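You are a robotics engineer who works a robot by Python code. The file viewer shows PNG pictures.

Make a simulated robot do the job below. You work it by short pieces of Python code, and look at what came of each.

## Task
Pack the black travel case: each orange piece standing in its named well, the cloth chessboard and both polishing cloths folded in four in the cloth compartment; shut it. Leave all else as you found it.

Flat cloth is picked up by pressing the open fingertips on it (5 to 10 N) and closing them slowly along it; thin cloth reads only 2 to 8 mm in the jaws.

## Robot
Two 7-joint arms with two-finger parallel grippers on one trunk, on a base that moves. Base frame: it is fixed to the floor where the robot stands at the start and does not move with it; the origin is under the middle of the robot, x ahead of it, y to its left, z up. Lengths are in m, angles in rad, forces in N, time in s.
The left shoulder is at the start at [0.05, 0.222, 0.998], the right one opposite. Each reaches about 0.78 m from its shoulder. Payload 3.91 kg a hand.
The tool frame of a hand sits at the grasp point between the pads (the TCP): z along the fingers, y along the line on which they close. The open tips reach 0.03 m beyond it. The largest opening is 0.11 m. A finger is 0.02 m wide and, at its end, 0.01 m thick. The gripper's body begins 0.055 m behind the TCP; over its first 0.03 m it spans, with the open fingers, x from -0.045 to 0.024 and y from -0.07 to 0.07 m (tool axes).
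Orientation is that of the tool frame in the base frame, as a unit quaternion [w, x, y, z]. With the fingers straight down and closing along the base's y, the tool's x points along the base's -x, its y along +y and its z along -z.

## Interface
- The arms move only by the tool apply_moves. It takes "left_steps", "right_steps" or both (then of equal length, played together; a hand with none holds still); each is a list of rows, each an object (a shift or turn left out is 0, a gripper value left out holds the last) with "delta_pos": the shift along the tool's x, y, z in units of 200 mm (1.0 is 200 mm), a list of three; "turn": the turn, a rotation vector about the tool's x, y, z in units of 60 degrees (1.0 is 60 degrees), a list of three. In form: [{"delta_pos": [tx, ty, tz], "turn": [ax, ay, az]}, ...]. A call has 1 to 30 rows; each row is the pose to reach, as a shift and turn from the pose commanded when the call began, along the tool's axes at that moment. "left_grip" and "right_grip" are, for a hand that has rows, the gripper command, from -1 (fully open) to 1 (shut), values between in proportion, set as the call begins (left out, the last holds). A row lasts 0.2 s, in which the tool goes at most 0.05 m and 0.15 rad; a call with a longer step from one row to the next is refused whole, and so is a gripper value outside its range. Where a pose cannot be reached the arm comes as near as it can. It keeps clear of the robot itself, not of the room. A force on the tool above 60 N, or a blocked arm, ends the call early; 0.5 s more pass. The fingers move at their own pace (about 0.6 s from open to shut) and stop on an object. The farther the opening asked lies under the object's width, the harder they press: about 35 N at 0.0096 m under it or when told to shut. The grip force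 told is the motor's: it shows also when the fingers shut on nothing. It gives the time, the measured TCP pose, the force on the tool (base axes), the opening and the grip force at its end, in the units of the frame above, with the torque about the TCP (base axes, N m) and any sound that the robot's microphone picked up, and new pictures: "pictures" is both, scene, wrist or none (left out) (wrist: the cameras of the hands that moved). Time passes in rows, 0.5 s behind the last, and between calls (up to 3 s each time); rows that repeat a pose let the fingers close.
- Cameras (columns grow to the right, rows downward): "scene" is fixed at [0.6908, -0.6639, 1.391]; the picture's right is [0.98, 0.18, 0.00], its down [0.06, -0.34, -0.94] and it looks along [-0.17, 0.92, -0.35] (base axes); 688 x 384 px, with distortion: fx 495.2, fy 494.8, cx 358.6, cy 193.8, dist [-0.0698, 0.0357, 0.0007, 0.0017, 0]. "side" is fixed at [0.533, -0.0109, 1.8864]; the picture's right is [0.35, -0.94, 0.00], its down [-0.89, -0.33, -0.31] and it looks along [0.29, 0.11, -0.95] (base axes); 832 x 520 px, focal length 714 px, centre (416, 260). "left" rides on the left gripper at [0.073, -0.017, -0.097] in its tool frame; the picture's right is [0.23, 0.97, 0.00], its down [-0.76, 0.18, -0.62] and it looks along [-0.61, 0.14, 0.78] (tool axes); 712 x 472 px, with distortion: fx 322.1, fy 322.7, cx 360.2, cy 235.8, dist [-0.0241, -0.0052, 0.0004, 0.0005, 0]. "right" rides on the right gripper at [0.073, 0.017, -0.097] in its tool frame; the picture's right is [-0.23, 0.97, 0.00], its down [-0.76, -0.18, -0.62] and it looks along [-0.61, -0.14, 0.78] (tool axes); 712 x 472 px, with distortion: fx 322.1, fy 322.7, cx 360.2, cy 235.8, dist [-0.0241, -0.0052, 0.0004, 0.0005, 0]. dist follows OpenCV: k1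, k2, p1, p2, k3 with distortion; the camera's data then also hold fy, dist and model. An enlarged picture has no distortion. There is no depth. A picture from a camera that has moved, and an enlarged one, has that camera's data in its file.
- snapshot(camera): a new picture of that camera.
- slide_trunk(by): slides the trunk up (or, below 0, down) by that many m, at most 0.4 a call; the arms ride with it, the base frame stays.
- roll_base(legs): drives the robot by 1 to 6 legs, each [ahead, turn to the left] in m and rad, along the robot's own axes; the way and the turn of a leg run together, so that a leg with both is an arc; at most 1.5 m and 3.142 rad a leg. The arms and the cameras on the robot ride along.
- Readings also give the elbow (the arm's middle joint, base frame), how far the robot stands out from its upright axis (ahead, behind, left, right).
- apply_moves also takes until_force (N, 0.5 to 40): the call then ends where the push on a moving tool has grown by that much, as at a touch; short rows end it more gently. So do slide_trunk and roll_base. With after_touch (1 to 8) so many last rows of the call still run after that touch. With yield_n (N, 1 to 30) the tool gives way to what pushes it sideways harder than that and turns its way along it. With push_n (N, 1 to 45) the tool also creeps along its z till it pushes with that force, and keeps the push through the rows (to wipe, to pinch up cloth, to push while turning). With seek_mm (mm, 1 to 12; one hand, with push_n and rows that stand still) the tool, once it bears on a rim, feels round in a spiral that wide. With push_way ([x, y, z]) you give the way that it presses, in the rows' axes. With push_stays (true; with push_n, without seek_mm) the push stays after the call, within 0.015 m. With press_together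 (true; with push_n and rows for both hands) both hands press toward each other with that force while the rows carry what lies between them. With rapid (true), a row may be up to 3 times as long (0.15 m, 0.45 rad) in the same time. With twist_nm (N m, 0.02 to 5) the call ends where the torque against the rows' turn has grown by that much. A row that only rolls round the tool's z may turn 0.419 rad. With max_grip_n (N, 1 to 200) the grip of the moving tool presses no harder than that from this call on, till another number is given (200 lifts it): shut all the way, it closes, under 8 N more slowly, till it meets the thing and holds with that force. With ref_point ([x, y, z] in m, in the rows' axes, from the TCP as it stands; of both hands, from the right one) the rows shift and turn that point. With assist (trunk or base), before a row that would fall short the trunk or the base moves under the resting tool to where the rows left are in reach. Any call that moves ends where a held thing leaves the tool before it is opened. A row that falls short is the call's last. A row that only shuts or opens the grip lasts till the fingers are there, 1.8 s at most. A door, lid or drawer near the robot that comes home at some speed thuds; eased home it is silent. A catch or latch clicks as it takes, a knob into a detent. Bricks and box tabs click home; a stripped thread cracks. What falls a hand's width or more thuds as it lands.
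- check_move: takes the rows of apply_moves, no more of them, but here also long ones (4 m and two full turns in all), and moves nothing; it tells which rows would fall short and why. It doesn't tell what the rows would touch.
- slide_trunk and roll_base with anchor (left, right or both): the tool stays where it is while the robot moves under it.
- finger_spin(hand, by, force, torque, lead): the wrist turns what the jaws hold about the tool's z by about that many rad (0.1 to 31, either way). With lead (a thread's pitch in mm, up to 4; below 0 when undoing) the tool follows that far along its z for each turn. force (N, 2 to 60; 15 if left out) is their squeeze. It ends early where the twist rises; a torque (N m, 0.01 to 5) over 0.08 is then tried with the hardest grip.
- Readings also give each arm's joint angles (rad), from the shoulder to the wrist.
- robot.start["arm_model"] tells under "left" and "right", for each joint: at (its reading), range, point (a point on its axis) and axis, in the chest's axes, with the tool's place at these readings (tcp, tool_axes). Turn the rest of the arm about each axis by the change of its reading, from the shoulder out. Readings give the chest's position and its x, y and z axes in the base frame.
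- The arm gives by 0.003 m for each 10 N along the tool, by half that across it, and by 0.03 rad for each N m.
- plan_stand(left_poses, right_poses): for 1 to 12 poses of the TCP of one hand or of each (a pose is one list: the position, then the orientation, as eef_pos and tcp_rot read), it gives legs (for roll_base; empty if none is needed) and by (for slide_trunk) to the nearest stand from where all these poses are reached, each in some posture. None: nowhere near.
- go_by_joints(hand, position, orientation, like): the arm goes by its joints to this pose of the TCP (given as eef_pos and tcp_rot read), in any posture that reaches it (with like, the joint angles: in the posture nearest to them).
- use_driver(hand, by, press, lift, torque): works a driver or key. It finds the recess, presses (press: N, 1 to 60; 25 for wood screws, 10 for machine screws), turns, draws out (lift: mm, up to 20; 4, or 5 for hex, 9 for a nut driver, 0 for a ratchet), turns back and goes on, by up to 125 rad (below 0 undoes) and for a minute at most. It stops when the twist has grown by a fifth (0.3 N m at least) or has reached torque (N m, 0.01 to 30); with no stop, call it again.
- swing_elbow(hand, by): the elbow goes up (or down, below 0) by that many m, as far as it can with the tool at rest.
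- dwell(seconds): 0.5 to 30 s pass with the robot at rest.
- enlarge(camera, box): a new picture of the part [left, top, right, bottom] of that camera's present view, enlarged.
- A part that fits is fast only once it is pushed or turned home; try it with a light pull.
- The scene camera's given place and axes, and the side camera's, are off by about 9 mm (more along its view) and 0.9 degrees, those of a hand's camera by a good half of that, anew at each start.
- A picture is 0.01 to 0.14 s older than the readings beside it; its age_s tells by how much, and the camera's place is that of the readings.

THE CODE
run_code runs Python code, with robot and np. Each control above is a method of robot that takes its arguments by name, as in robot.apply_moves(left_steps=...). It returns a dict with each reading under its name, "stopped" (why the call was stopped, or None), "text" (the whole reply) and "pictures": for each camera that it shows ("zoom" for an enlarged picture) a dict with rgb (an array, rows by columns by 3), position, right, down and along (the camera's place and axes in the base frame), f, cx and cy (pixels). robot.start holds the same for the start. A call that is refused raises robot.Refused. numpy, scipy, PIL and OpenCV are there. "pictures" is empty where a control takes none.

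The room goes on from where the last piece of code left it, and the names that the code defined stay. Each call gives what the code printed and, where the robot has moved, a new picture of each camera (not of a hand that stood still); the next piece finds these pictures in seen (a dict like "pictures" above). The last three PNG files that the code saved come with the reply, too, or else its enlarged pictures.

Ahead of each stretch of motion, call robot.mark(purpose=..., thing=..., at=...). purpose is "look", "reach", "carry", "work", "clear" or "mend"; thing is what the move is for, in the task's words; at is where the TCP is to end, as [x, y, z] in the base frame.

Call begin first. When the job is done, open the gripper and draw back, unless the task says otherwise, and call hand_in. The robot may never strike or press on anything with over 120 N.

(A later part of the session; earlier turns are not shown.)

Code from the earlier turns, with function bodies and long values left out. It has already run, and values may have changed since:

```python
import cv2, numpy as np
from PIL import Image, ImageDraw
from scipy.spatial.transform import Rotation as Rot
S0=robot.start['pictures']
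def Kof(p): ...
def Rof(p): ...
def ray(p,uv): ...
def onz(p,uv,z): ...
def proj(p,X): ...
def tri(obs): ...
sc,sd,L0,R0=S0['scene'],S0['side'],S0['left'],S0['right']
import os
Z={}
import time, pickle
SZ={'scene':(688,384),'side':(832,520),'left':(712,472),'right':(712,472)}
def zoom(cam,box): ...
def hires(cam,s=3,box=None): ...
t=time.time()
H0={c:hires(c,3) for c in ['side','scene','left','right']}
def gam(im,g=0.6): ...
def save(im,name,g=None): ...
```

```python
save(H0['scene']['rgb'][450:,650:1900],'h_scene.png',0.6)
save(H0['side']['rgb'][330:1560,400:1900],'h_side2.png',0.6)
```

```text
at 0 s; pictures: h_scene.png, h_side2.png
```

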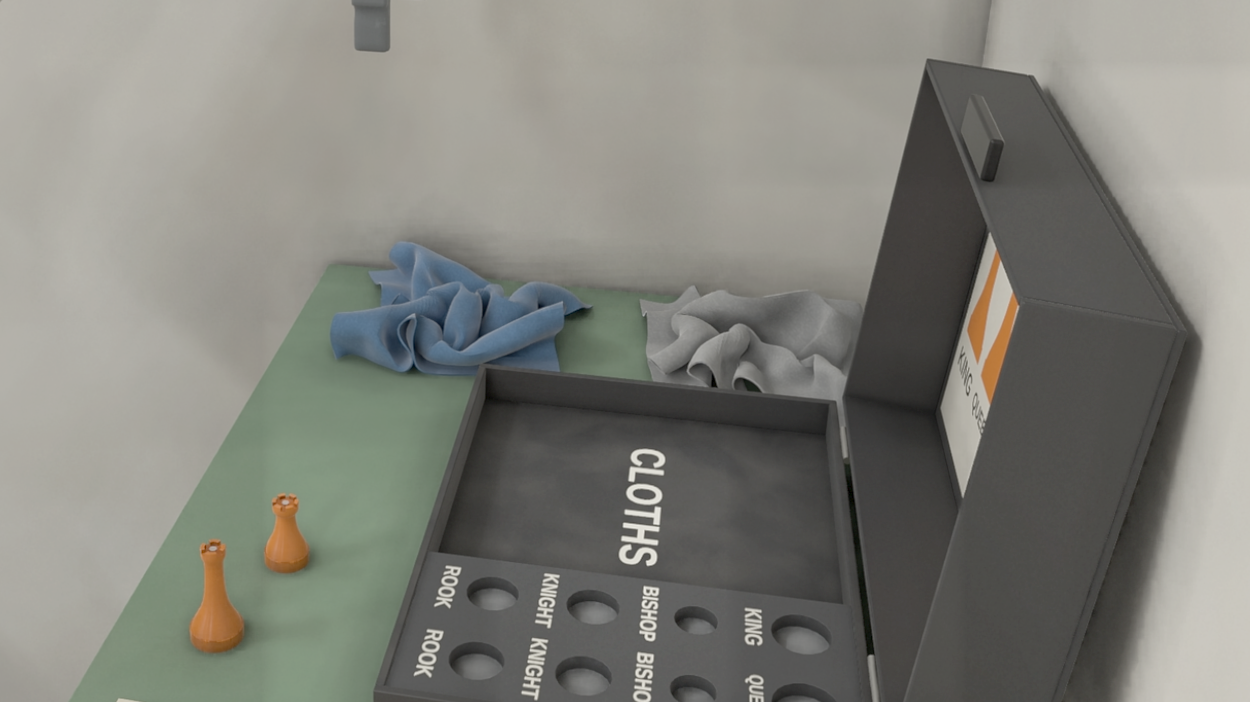

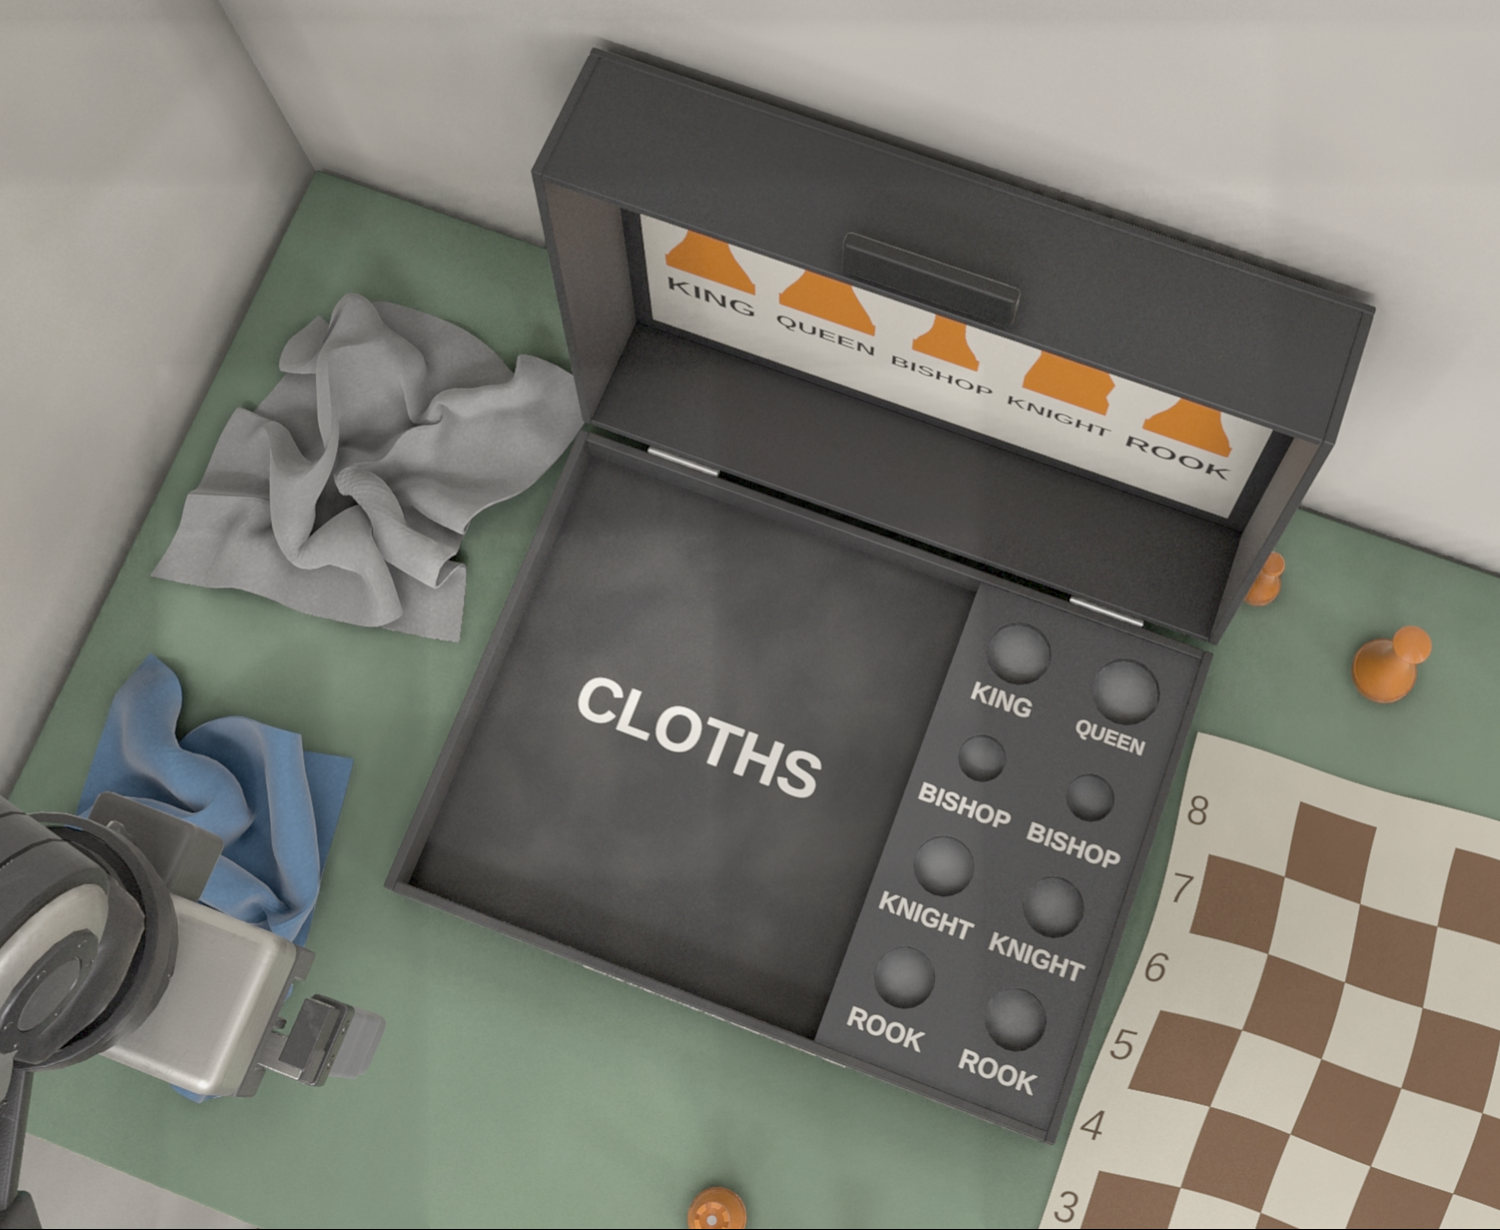

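```python
from scipy.optimize import least_squares
OBS=[]
def add(p,off,d,w=1.0):
    for k,uv in d.items(): OBS.append((p,k,np.array(uv,float)+off,w))
add(H0['side'],(450,300),dict(tFL=(268,200),cNL=(335,914),cNR=(1004,1172),cFL=(538,463),cFR=(1162,684),lFL=(482,203),lBL=(544,77),lFR=(1284,473),lBR=(1325,339),
  wK=(969,683),wQ=(1076,721),wB1=(932,787),wB2=(1040,827),wN1=(893,895),wN2=(1003,936),wR1=(855,1006),wR2=(966,1049),rook1=(661,1250),a8=(1147,762),h8=(1845,1018),
  b8a=(1250,831),b8b=(1327,857),b8c=(1235,907),b8d=(1310,934),g1=(101,605),g2=(409,671),bl1=(303,788),h8a=(1719,1008),h8b=(1801,1038),h8d=(1781,1116),a5a=(1110,1040),a5c=(1079,1118),a3a=(1049,1201),a7a=(1159,884),a7c=(1140,962),hg1a=(599,480),hg1b=(669,502),tFR=(1911,768)))
add(H0['left'],(0,0),dict(tFL=(1262,935),tNL=(1756,17),cNL=(1076,381),cNLb=(1076,356),cNR=(103,157),cFL=(977,818),wR2=(256,316),wR1=(416,350),wN2=(295,453),g1=(1387,639),g2=(1062,616),bl1=(1152,495),
  b8a=(157,568),b8b=(66,554),b8c=(120,495),a7a=(210,507),a7c=(177,425),a5a=(148,335),a3a=(85,113),hg1a=(904,812),hg1b=(834,802),bl2=(1666,132)))
add(H0['right'],(400,100),dict(cNR=(884,645),cNRb=(875,611),cNL=(1660,510),cNLb=(1612,475),wR2=(961,699),wR1=(1073,680),wN2=(967,771),wN1=(1072,753),wB2=(972,835),wB1=(1071,820),tall1=(1024,466),
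  a8=(900,863),h8=(390,937),a1=(842,359),h1=(99,522),b8a=(808,861),b8b=(748,872),b8c=(793,826),b8d=(732,835),bl1=(1679,544),tNR=(43,484),h8a=(459,911),h8b=(404,920),h8d=(382,886),a7a=(854,813),a7c=(841,772),a5a=(836,723),a5c=(832,672),a3a=(823,615)))
add(H0['scene'],(650,450),dict(tNL=(329,264),cNL=(480,364),cNR=(374,692),cFL=(836,401),lFL=(927,59),lBL=(1033,75),lFR=(1019,303),lBR=(1188,332),wR1=(493,593),wR2=(477,661),wN1=(593,607),wN2=(583,675),wB1=(696,620),wK=(801,635),tall1=(213,548),rook1=(285,502),a1=(119,698),bl2=(369,272),g1=(640,300)))
CORR={c:np.zeros(6) for c in SZ}
def fix(p,c=None,cam=None):
    cam=cam or p['cam']; c=CORR[cam] if c is None else c
    R=Rof(p); R2=R@Rot.from_rotvec(c[:3]).as_matrix()
    q=dict(p); q['position']=np.array(p['position'])+R@c[3:]; q['right'],q['down'],q['along']=R2.T
    return q
def pj(p,X):
    if p.get('dist') is not None: return proj(p,X)[0]
    x=(X-p['position'])@np.array([p['right'],p['down'],p['along']]).T
    return np.array([p['f']*x[0]/x[2]+p['cx'],p['f']*x[1]/x[2]+p['cy']])
KNOWN={}   # name -> (xyz, sigma)
PLANES=[('table',['tFL','tNL','cNLb'],0.0),('table',['a8','h8','a1','b8a','b8b','b8c','a7a','a5a','a3a','h8a','h8b','g1','g2','bl1'],0.002),('wells',['wK','wQ','wB1','wB2','wN1','wN2','wR1','wR2'],0),('rim',['cNL','cNR','cFL','cFR'],0)]
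def BA(verbose=True):
    global PTS,PL
    names=sorted({k for _,k,_,_ in OBS}); cnt={n:sum(1 for o in OBS if o[1]==n) for n in names}
    inpl={n for _,l,_ in PLANES for n in l}
    names=[n for n in names if cnt[n]>=2 or n in inpl or n in KNOWN]
    obs=[o for o in OBS if o[1] in names]
    cams=list(SZ); pl=sorted({a for a,_,_ in PLANES})
    X0=[]
    for n in names:
        oo=[(fix(p),uv) for p,k,uv,w in obs if k==n]
        X0.append(KNOWN[n][0] if n in KNOWN else (tri(oo)[0] if len(oo)>1 else onz(*oo[0],0.86)))
    x0=np.r_[np.concatenate([CORR[c] for c in cams]),np.ravel(X0),[0.85]*len(pl)]
    pics={id(o[0]):o[0] for o in obs}; idx={n:i for i,n in enumerate(names)}
    def res(x):
        C={c:x[6*i:6*i+6] for i,c in enumerate(cams)}; X=x[24:24+3*len(names)].reshape(-1,3); zs=dict(zip(pl,x[24+3*len(names):]))
        F={i:fix(p,C[p['cam']]) for i,p in pics.items()}
        r=[]
        for p,k,uv,w in obs: r+=list((pj(F[id(p)],X[idx[k]])-uv)/2.0*w)
        for c in cams:
            s=(np.radians(0.6),0.006) if c in('side','scene') else (np.radians(0.35),0.003)
            r+=list(C[c][:3]/s[0])+list(C[c][3:]/s[1])
        for a,l,dz in PLANES:
            for n in l:
                if n in idx: r.append((X[idx[n],2]-zs[a]-dz)/(0.0015 if dz else 0.0005))
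        for n,(P,s) in KNOWN.items():
            if n in idx: r+=list((X[idx[n]]-P)/s)
        return np.array(r)
    s=least_squares(res,x0,loss='soft_l1',x_scale=0.01,max_nfev=30)
    for i,c in enumerate(cams): CORR[c]=s.x[6*i:6*i+6]
    PTS=dict(zip(names,s.x[24:24+3*len(names)].reshape(-1,3))); PL=dict(zip(pl,s.x[24+3*len(names):]))
    r=res(s.x)[:2*len(obs)].reshape(-1,2)*2
    if verbose:
        print('rms',np.sqrt((r**2).mean()),PL)
        for c in cams: print(c,np.degrees(CORR[c][:3]),CORR[c][3:]*1000)
        print([(o[0]['cam'],o[1],e.round(1)) for o,e in zip(obs,r) if np.abs(e).max()>4])
BA()
for k,v in PTS.items(): print(k,v)
```

```text
rms 0.8173437847814212 {'rim': np.float64(0.8851873997938924), 'table': np.float64(0.8557592226898929), 'wells': np.float64(0.8836813474258538)}
scene [-0.0535 -0.4183 -0.4536] [ 5.3795 -2.8118  0.1758]
side [ 0.0446 -0.2377  0.2949] [  0.4417   0.404  -10.258 ]
left [ 0.1183 -0.1134  0.0468] [ 0.6441 -1.0049  9.0868]
right [ 0.2293 -0.1851  0.371 ] [-0.7671  0.5009 13.395 ]
[('left', 'cFL', array([-5.2, -1.7]))]
a1 [ 0.4283 -0.0909  0.857 ]
a3a [ 0.56   -0.118   0.8567]
a5a [ 0.6377 -0.1227  0.8576]
a5c [ 0.5991 -0.1197  0.8578]
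a7a [ 0.7146 -0.1228  0.8579]
a7c [ 0.6769 -0.1252  0.857 ]
a8 [ 0.7693 -0.1001  0.8577]
b8a [ 0.754  -0.1566  0.8579]
b8b [ 0.7551 -0.1948  0.858 ]
b8c [ 0.7171 -0.1599  0.8578]
b8d [ 0.717  -0.1972  0.8581]
bl1 [0.6155 0.2822 0.8566]
bl2 [0.4422 0.4214 0.8559]
cFL [0.8023 0.2338 0.8852]
cFR [ 0.8016 -0.0929  0.8852]
cNL [0.5642 0.2361 0.8852]
cNLb [0.5647 0.237  0.856 ]
cNR [ 0.5632 -0.0929  0.8851]
g1 [0.6645 0.4154 0.857 ]
g2 [0.6865 0.257  0.8577]
h8 [ 0.7665 -0.4433  0.8583]
h8a [ 0.7505 -0.387   0.858 ]
h8b [ 0.7503 -0.4259  0.8583]
h8d [ 0.7121 -0.424   0.8595]
hg1a [0.8029 0.1989 0.8894]
hg1b [0.8045 0.1626 0.8885]
lBL [0.8939 0.2368 1.1174]
lBR [ 0.893  -0.0934  1.1172]
lFL [0.8314 0.2367 1.1231]
lFR [ 0.8304 -0.0931  1.1238]
rook1 [0.4801 0.0393 0.8941]
tFL [0.897  0.4319 0.8557]
tNL [0.4061 0.4308 0.8558]
tall1 [ 0.4618 -0.0332  0.9112]
wB1 [ 0.7166 -0.0055  0.8837]
wB2 [ 0.7166 -0.0596  0.8837]
wK [ 0.7701 -0.006   0.8836]
wN1 [ 0.6623 -0.0052  0.8835]
wN2 [ 0.6621 -0.0597  0.8839]
wQ [ 0.7705 -0.0598  0.8837]
wR1 [ 0.6085 -0.0054  0.8837]
wR2 [ 0.6082 -0.0597  0.8837]
at 0 s; pictures: none, as the robot has not moved
```

```python
def q2R(q): return Rot.from_quat([q[1],q[2],q[3],q[0]]).as_matrix()
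def R2q(R):
    q=Rot.from_matrix(R).as_quat(); return [float(q[3]),float(q[0]),float(q[1]),float(q[2])]
st=robot.start
def tips(h,r,w=None):
    R=q2R(r[h+'_tcp_rot']); p=np.array(r[h+'_eef_pos']); w=r[h+'_grip_width'] if w is None else w
    return [p+R@np.array([sx*0.01,sy*w/2,0.03]) for sy in(-1,1) for sx in (1,-1)]
for h,off in (('left',(0,0)),('right',(400,100))):
    T=tips(h,st)
    print(h,'nominal',proj(H0[h],T)-off,'corr',proj(fix(H0[h]),T)-off,sep='\n')
im=H0['scene']['rgb'].copy()
for h in('left','right'):
    for u in proj(fix(H0['scene']),tips(h,st)): cv2.circle(im,tuple(int(a) for a in u),2,(255,0,0),-1)
    for u in proj(H0['scene'],tips(h,st)): cv2.circle(im,tuple(int(a) for a in u),2,(0,255,0),-1)
save(cv2.resize(im[300:820,250:1200],None,fx=1.6,fy=1.6),'a.png',0.7)
im=H0['side']['rgb'].copy()
for h in('left',):
    for u in proj(fix(H0['side']),tips(h,st)): cv2.circle(im,tuple(int(a) for a in u),2,(255,0,0),-1)
    for u in proj(H0['side'],tips(h,st)): cv2.circle(im,tuple(int(a) for a in u),2,(0,255,0),-1)
save(cv2.resize(im[1250:1470,620:900],None,fx=3,fy=3),'b.png',0.7)
```

```text
left
nominal
[[ 705.4944  431.0563]
 [ 706.9192  555.9822]
 [1444.5887  586.5392]
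 [1389.7464  687.6086]]
corr
[[ 675.102   421.3227]
 [ 679.5356  555.4967]
 [1465.942   587.2409]
 [1406.334   694.5692]]
right
nominal
[[ 310.1388  486.9092]
 [ 365.7165  587.6186]
 [1046.6738  329.8219]
 [1046.433   454.6802]]
corr
[[ 281.8726  478.0696]
 [ 345.4695  588.6013]
 [1095.1728  295.7217]
 [1091.6687  436.5188]]
at 0 s; pictures: a.png, b.png
```

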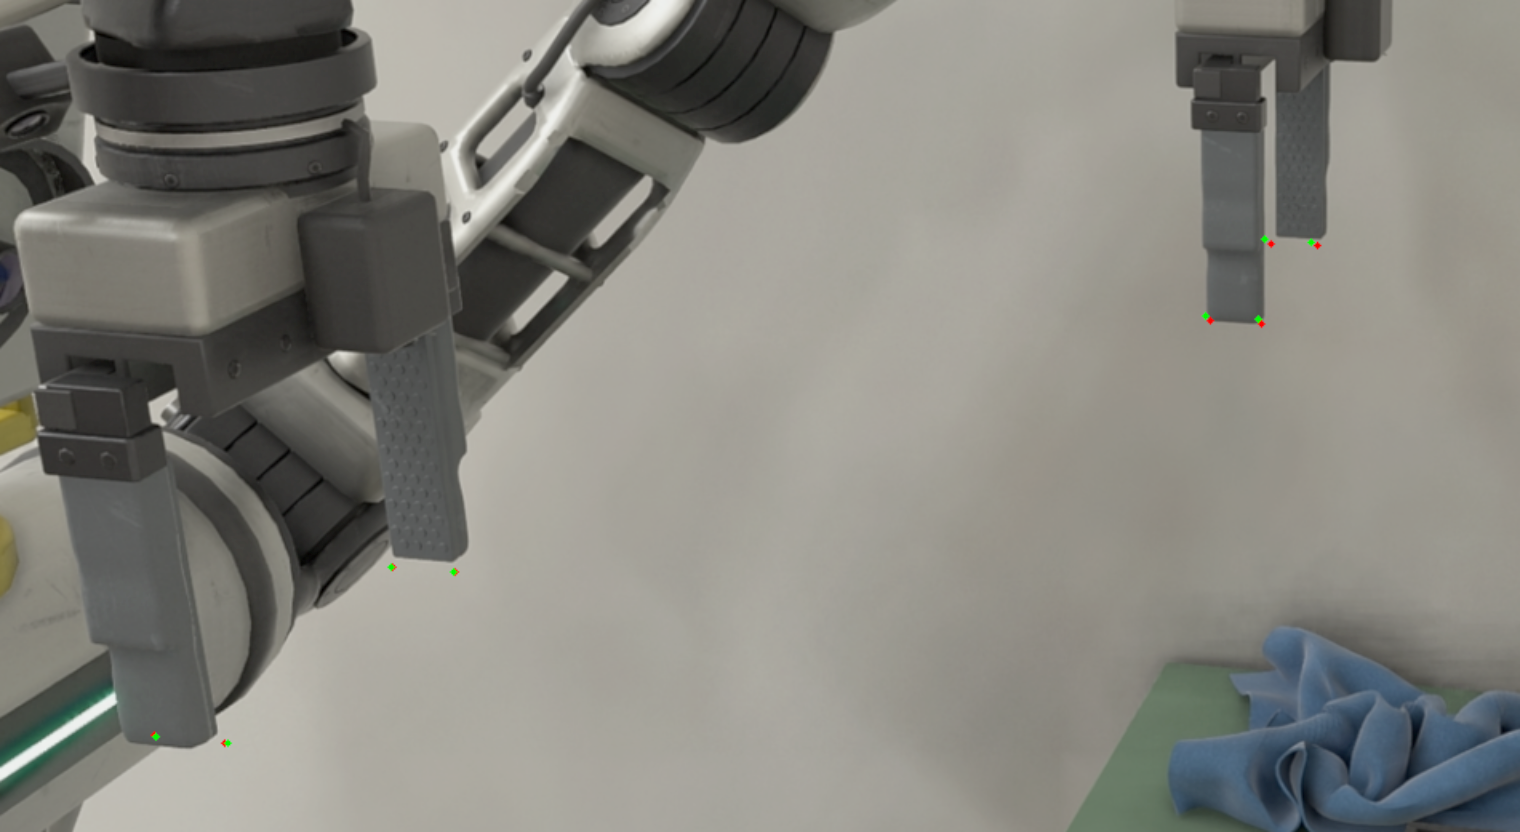

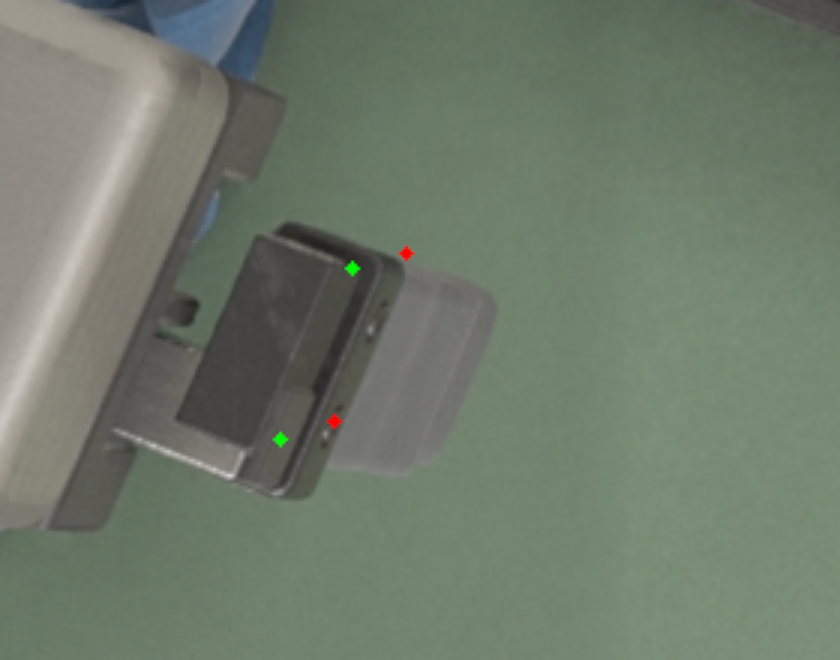

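```python
def tipsK(h,r,zt=0.028):
    R=q2R(r[h+'_tcp_rot']); p=np.array(r[h+'_eef_pos']); w=r[h+'_grip_width']
    return [p+R@np.array([sx*0.01,sy*w/2,zt]) for sy in(-1,1) for sx in (1,-1)]
for h in('left','right'):
    for i,P in enumerate(tipsK(h,st)): KNOWN[f'{h}tip{i}']=(P,np.array([0.0007,0.0007,0.001]))
add(H0['left'],(0,0),dict(lefttip0=(641,432),lefttip1=(646,568),lefttip2=(1462,606),lefttip3=(1403,708)))
add(H0['right'],(400,100),dict(righttip0=(250,506),righttip1=(312,612),righttip2=(1093,319),righttip3=(1091,457)))
f=lambda x,y:(x/1.6+250,y/1.6+300)
add(H0['scene'],(0,0),dict(righttip2=f(393,557),righttip3=f(455,561),lefttip2=f(1276,236),lefttip3=f(1325,238),righttip1=f(217,735)))
BA()
for k in ['a1','a8','h8','cFL','cFR','cNL','cNR','lBL','lFL','lFR','tFL','tNL','rook1','tall1','wK','wQ','wR1','wR2']: print(k,PTS[k])
def ortho(p,z,xr=(0.36,0.94),yr=(-0.5,0.48),res=0.0006,g=0.7,grid=0.05):
    q=fix(p); xs=np.arange(xr[1],xr[0],-res); ys=np.arange(yr[1],yr[0],-res)
    Y,X=np.meshgrid(ys,xs); P=np.stack([X,Y,np.full_like(X,z)],-1).reshape(-1,3)
    Xc=(P-q['position'])@Rof(q); x=Xc[:,0]/Xc[:,2]; y=Xc[:,1]/Xc[:,2]
    bad=(Xc[:,2]<0.01)|(x*x+y*y>3)
    if q.get('dist') is not None:
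        k1,k2,p1,p2,k3=q['dist']; r2=x*x+y*y; m=1+k1*r2+k2*r2*r2
        x,y=x*m+2*p1*x*y+p2*(r2+2*x*x),y*m+p1*(r2+2*y*y)+2*p2*x*y
    u=q['f']*x+q['cx']; v=q.get('fy',q['f'])*y+q['cy']; u[bad]=-10
    im=cv2.remap(q['rgb'],u.reshape(X.shape).astype(np.float32),v.reshape(X.shape).astype(np.float32),cv2.INTER_CUBIC)
    im=gam(im,g)
    if grid:
        ov=im.copy()
        for x in np.arange(np.ceil(xr[0]/grid)*grid,xr[1],grid):
            r=int(round((xr[1]-x)/res)); cv2.line(ov,(0,r),(im.shape[1],r),(255,255,0),1)
        for y in np.arange(np.ceil(yr[0]/grid)*grid,yr[1],grid):
            c=int(round((yr[1]-y)/res)); cv2.line(ov,(c,0),(c,im.shape[0]),(255,255,0),1)
        im=cv2.addWeighted(im,0.72,ov,0.28,0)
        for x in np.arange(np.ceil(xr[0]/grid)*grid,xr[1],grid):
            r=int(round((xr[1]-x)/res)); cv2.putText(im,f'{x:.2f}',(2,r-2),0,0.45,(255,255,0),1,cv2.LINE_AA)
        for y in np.arange(np.ceil(yr[0]/grid)*grid,yr[1],grid):
            c=int(round((yr[1]-y)/res)); cv2.putText(im,f'{y:.2f}',(c+2,12),0,0.45,(255,255,0),1,cv2.LINE_AA)
    return im
ZT=PL['table']
save(ortho(H0['side'],ZT),'o_side.png'); save(ortho(H0['left'],ZT),'o_left.png'); save(ortho(H0['right'],ZT),'o_right.png')
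```

```text
rms 0.7830490420326941 {'rim': np.float64(0.8837519894375284), 'table': np.float64(0.8539811749726496), 'wells': np.float64(0.8822424008312141)}
scene [-0.1236 -0.3943 -0.6551] [ 3.0157 -3.1494  5.6453]
side [ 0.0267 -0.4631  0.2867] [ 0.8688  2.1124 -4.3371]
left [ 0.3325 -0.0436  0.0507] [ 2.7164 -1.7638 11.4789]
right [0.2408 0.0142 0.3731] [ 1.157  -2.0474 16.3178]
[('side', 'cFL', array([-4.4, -2.2])), ('left', 'cFL', array([-4.5, -0.8]))]
a1 [ 0.4275 -0.0879  0.8554]
a8 [ 0.767  -0.0962  0.856 ]
h8 [ 0.7644 -0.4373  0.8563]
cFL [0.7995 0.2367 0.8838]
cFR [ 0.799  -0.0891  0.8838]
cNL [0.5627 0.2383 0.8838]
cNR [ 0.5618 -0.0894  0.8836]
lBL [0.89   0.2376 1.1173]
lFL [0.8279 0.2375 1.1229]
lFR [ 0.8272 -0.0899  1.1231]
tFL [0.8937 0.4339 0.8539]
tNL [0.4049 0.4328 0.854 ]
rook1 [0.4789 0.042  0.8926]
tall1 [ 0.4605 -0.0306  0.9099]
wK [ 0.7679 -0.0025  0.8822]
wQ [ 0.7681 -0.0561  0.8822]
wR1 [ 0.6068 -0.0022  0.8822]
wR2 [ 0.6066 -0.0562  0.8822]
at 0 s; pictures: o_side.png, o_left.png, o_right.png
```

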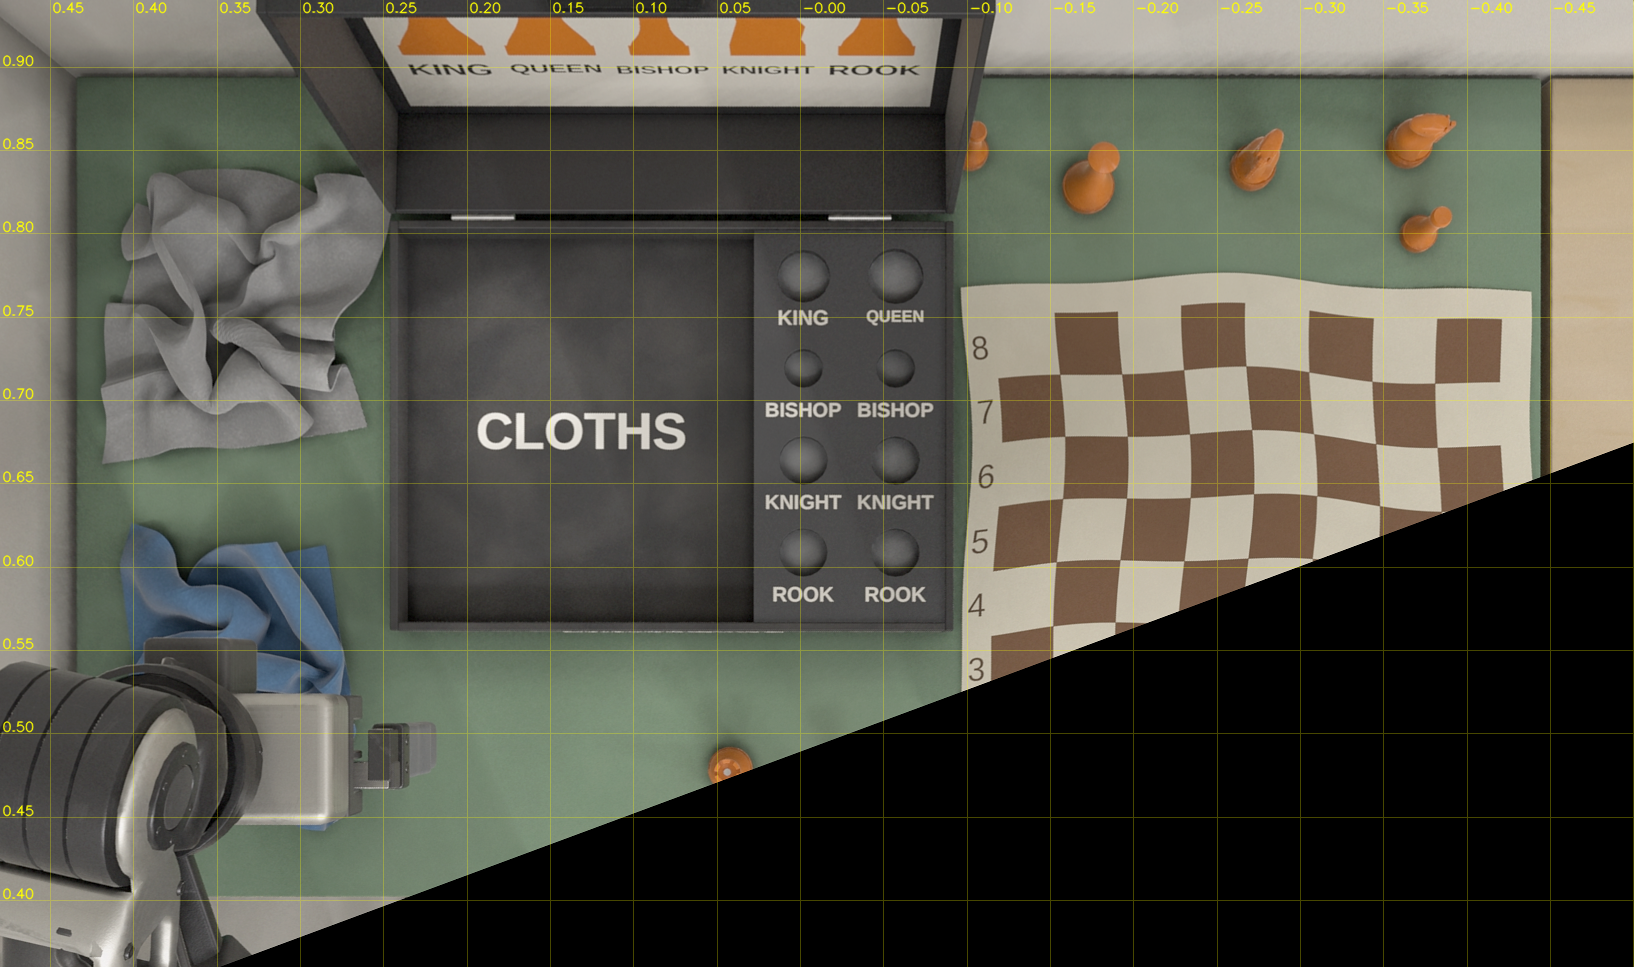

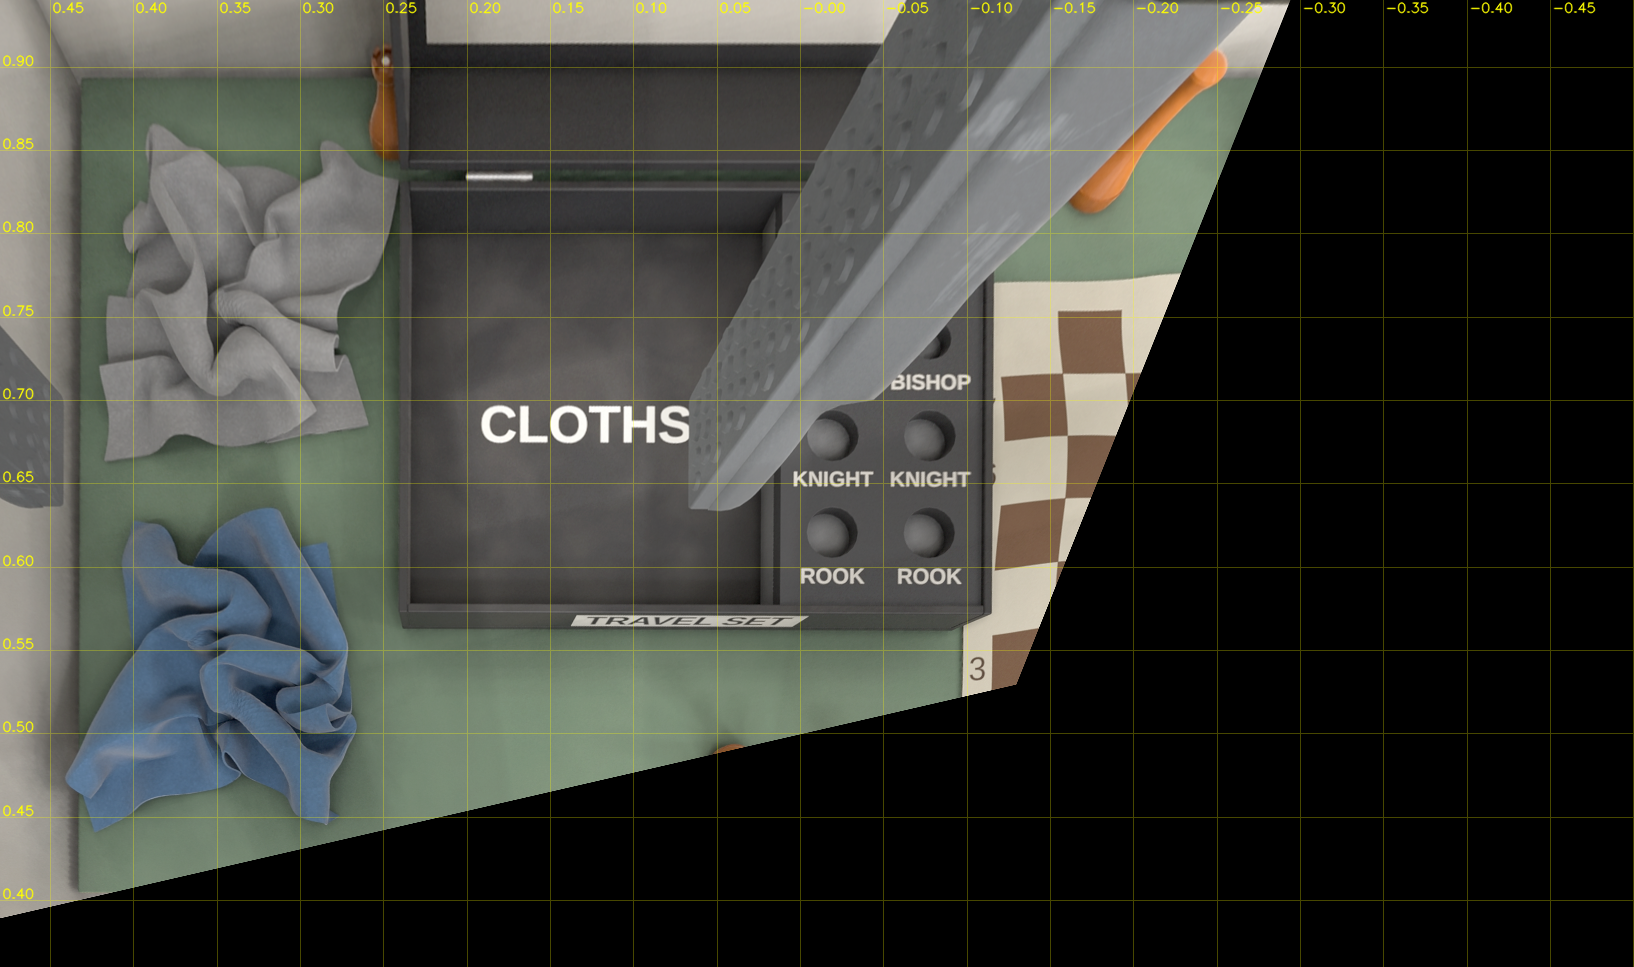

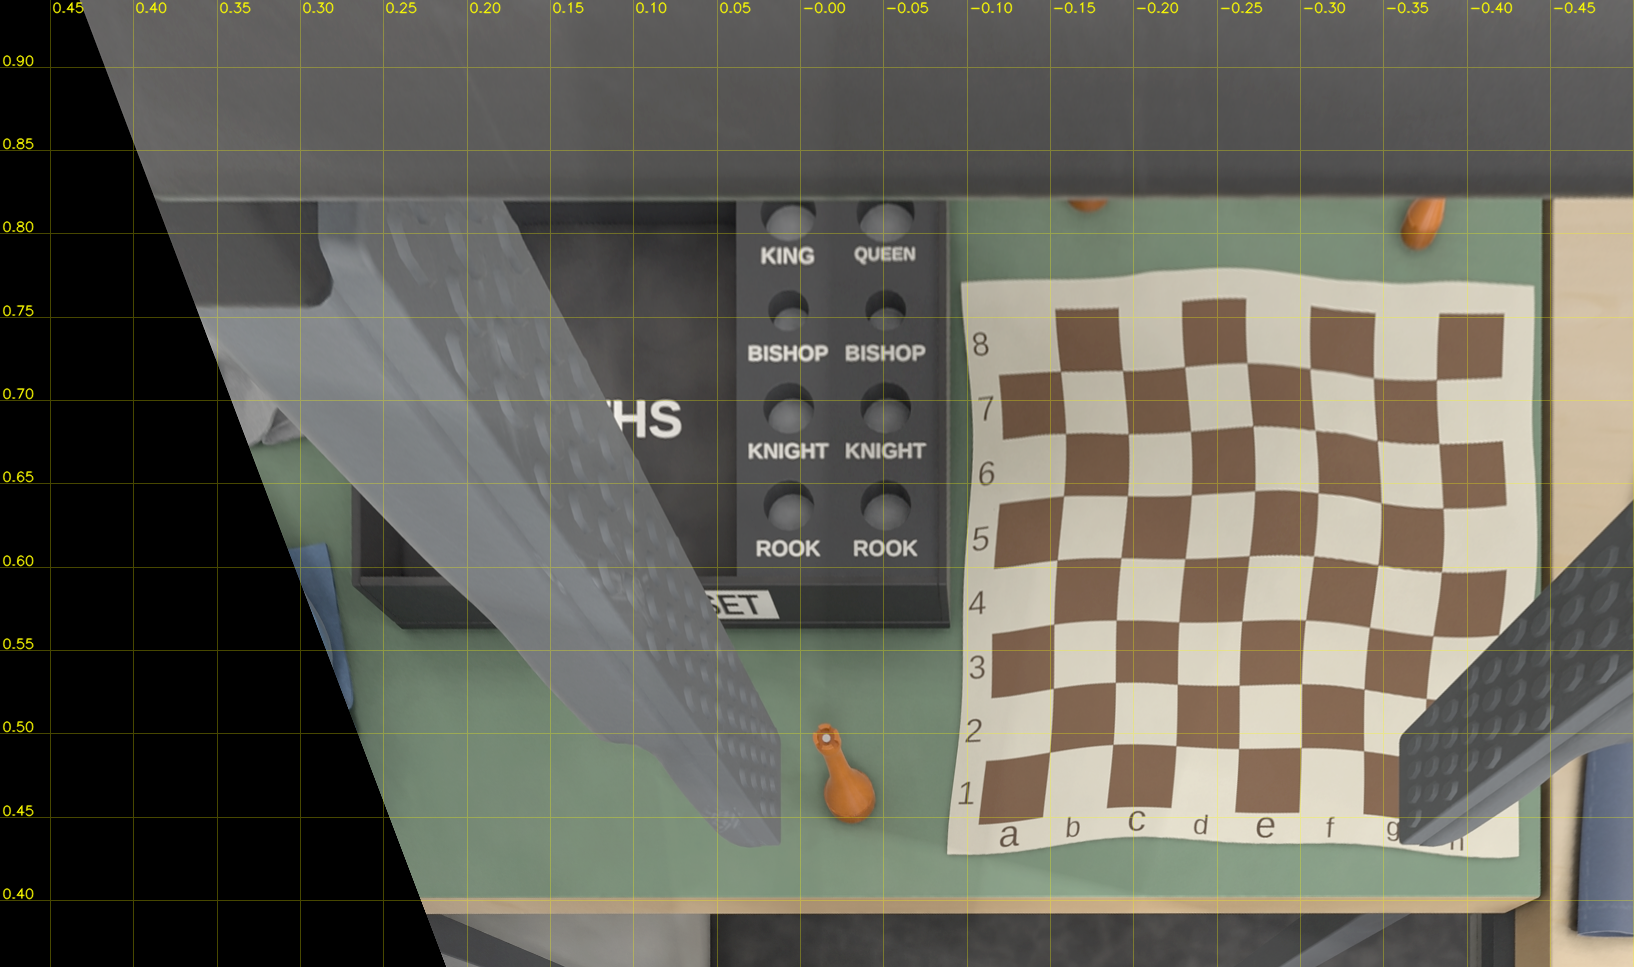

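```python
save(H0['scene']['rgb'][:,:1250],'a.png',0.6)
qd=[0,0,1,0]
r=robot.plan_stand(right_poses=[[0.85,-0.36,0.90]+qd,[0.768,-0.056,0.92]+qd,[0.46,-0.03,0.9]+qd],left_poses=[[0.85,0.26,0.90]+qd,[0.48,0.04,0.9]+qd])
print(r)
r=robot.check_move(right_steps=[{'delta_pos':[-0.15/0.2,0.1/0.2,0.2/0.2]},{'delta_pos':[-0.45/0.2,0.1/0.2,0.2/0.2]}])
print(r)
```

```text
{'stopped': None, 'text': 'legs: None\nby: None', 'legs': None, 'by': None, 'pictures': {}}
{'stopped': None, 'text': 'right hand would fall short: row 2 (row 2: the arm is stretched; short by 0.176 m and 0.0 rad; no clear posture reaches the last pose from here; it does with the base 0.3 m ahead and 0.0 to the left; with assist the robot looks for a place from which the rows are in reach)', 'right hand would fall short': 'row 2 (row 2: the arm is stretched; short by 0.176 m and 0.0 rad; no clear posture reaches the last pose from here; it does with the base 0.3 m ahead and 0.0 to the left; with assist the robot looks for a place from which the rows are in reach)', 'pictures': {}}
at 0 s; pictures: scene, side, a.png
```

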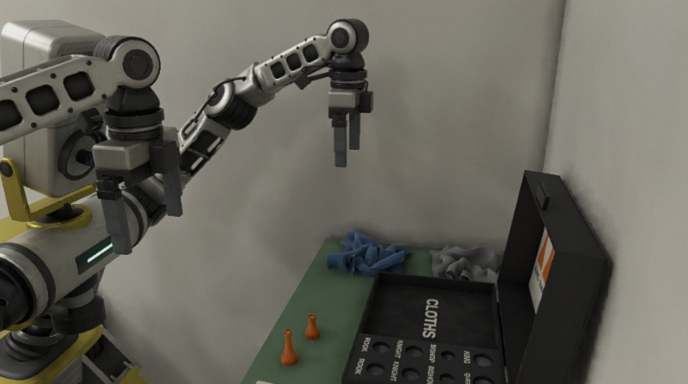

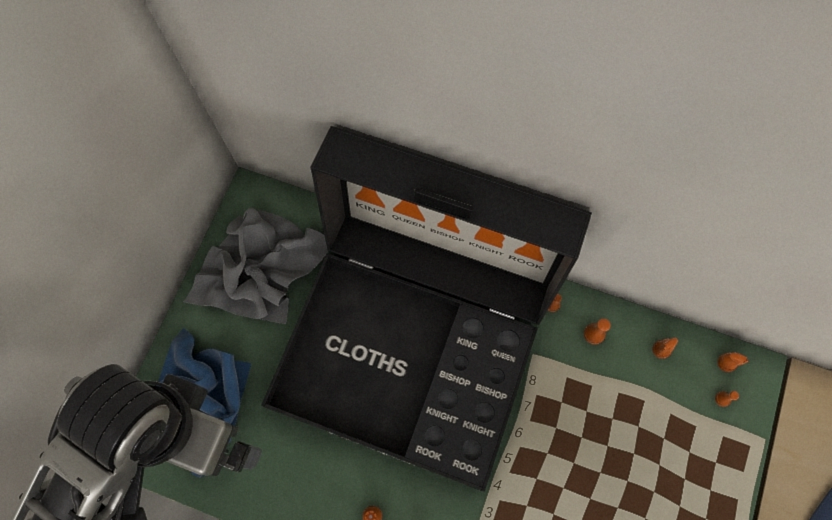

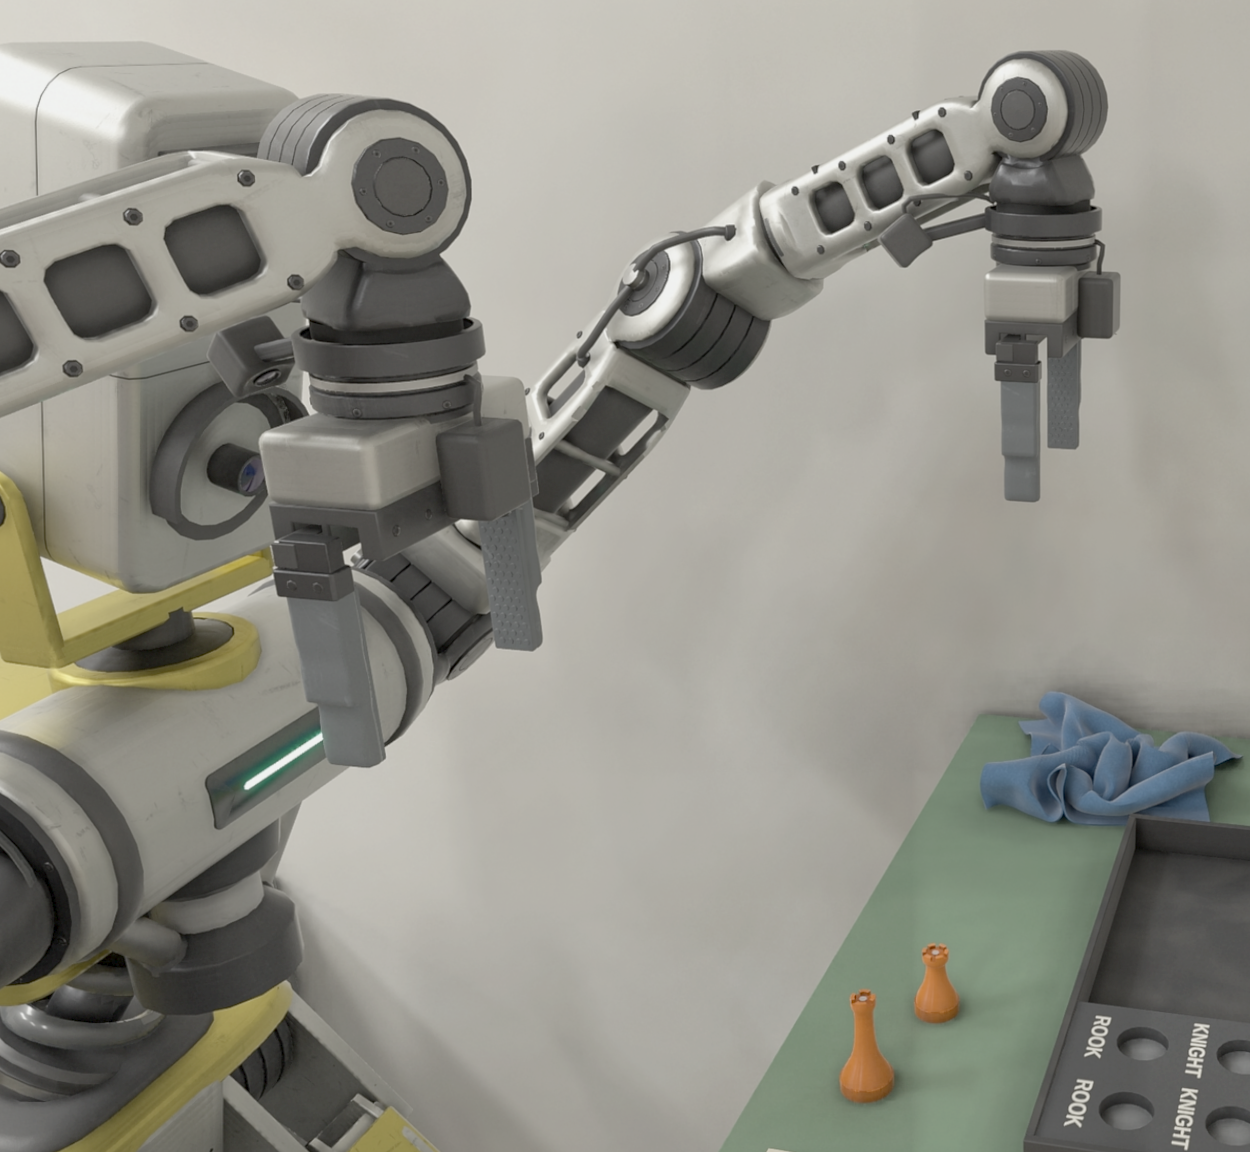

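```python
FS,FL,FR,FC=fix(H0['side']),fix(H0['left']),fix(H0['right']),fix(H0['scene'])
def vline(obs):
    A=[];b=[]
    for p,uv in obs:
        o,v=ray(p,uv); n=np.array([-v[1],v[0]]); n/=np.linalg.norm(n); A.append(n); b.append(n@o[:2])
    return np.linalg.lstsq(np.array(A),np.array(b),rcond=None)[0]
print('wall corner',vline([(FS,(150+450,300)),(FS,(262+450,500)),(FL,(1265,945)),(FL,(1284,1048)),(FC,(991+650,450)),(FC,(984+650,510))]))
zs={}
zs['far1']=zoom('side',[530,280,640,360]); zs['far2']=zoom('side',[645,330,765,415])
zs['rk2']=zoom('left',[300,265,360,315]); zs['near']=zoom('scene',[262,305,340,372]); zs['tall']=zoom('right',[435,145,500,205]); zs['card']=zoom('scene',[520,215,570,320])
for k in zs: print(k,zs[k]['rgb'].shape,zs[k]['f'])
for k,c in dict(far1='side',far2='side',rk2='left',near='scene',tall='right',card='scene').items(): zs[k]['cam']=c
save(np.vstack([zs['far1']['rgb'][:,:700],zs['far2']['rgb'][:,:700]]),'a.png',0.7)
save(zs['rk2']['rgb'],'b.png',0.6); save(zs['near']['rgb'],'c.png',0.7)
```

```text
wall corner [0.8978 0.4391]
far1 (520, 832, 3) 4643.2
far2 (520, 832, 3) 4370.1
rk2 (475, 712, 3) 3054.3
near (382, 688, 3) 2756.8
tall (475, 712, 3) 2530.5
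card (382, 688, 3) 1774.5
at 0 s; pictures: a.png, b.png, c.png
```

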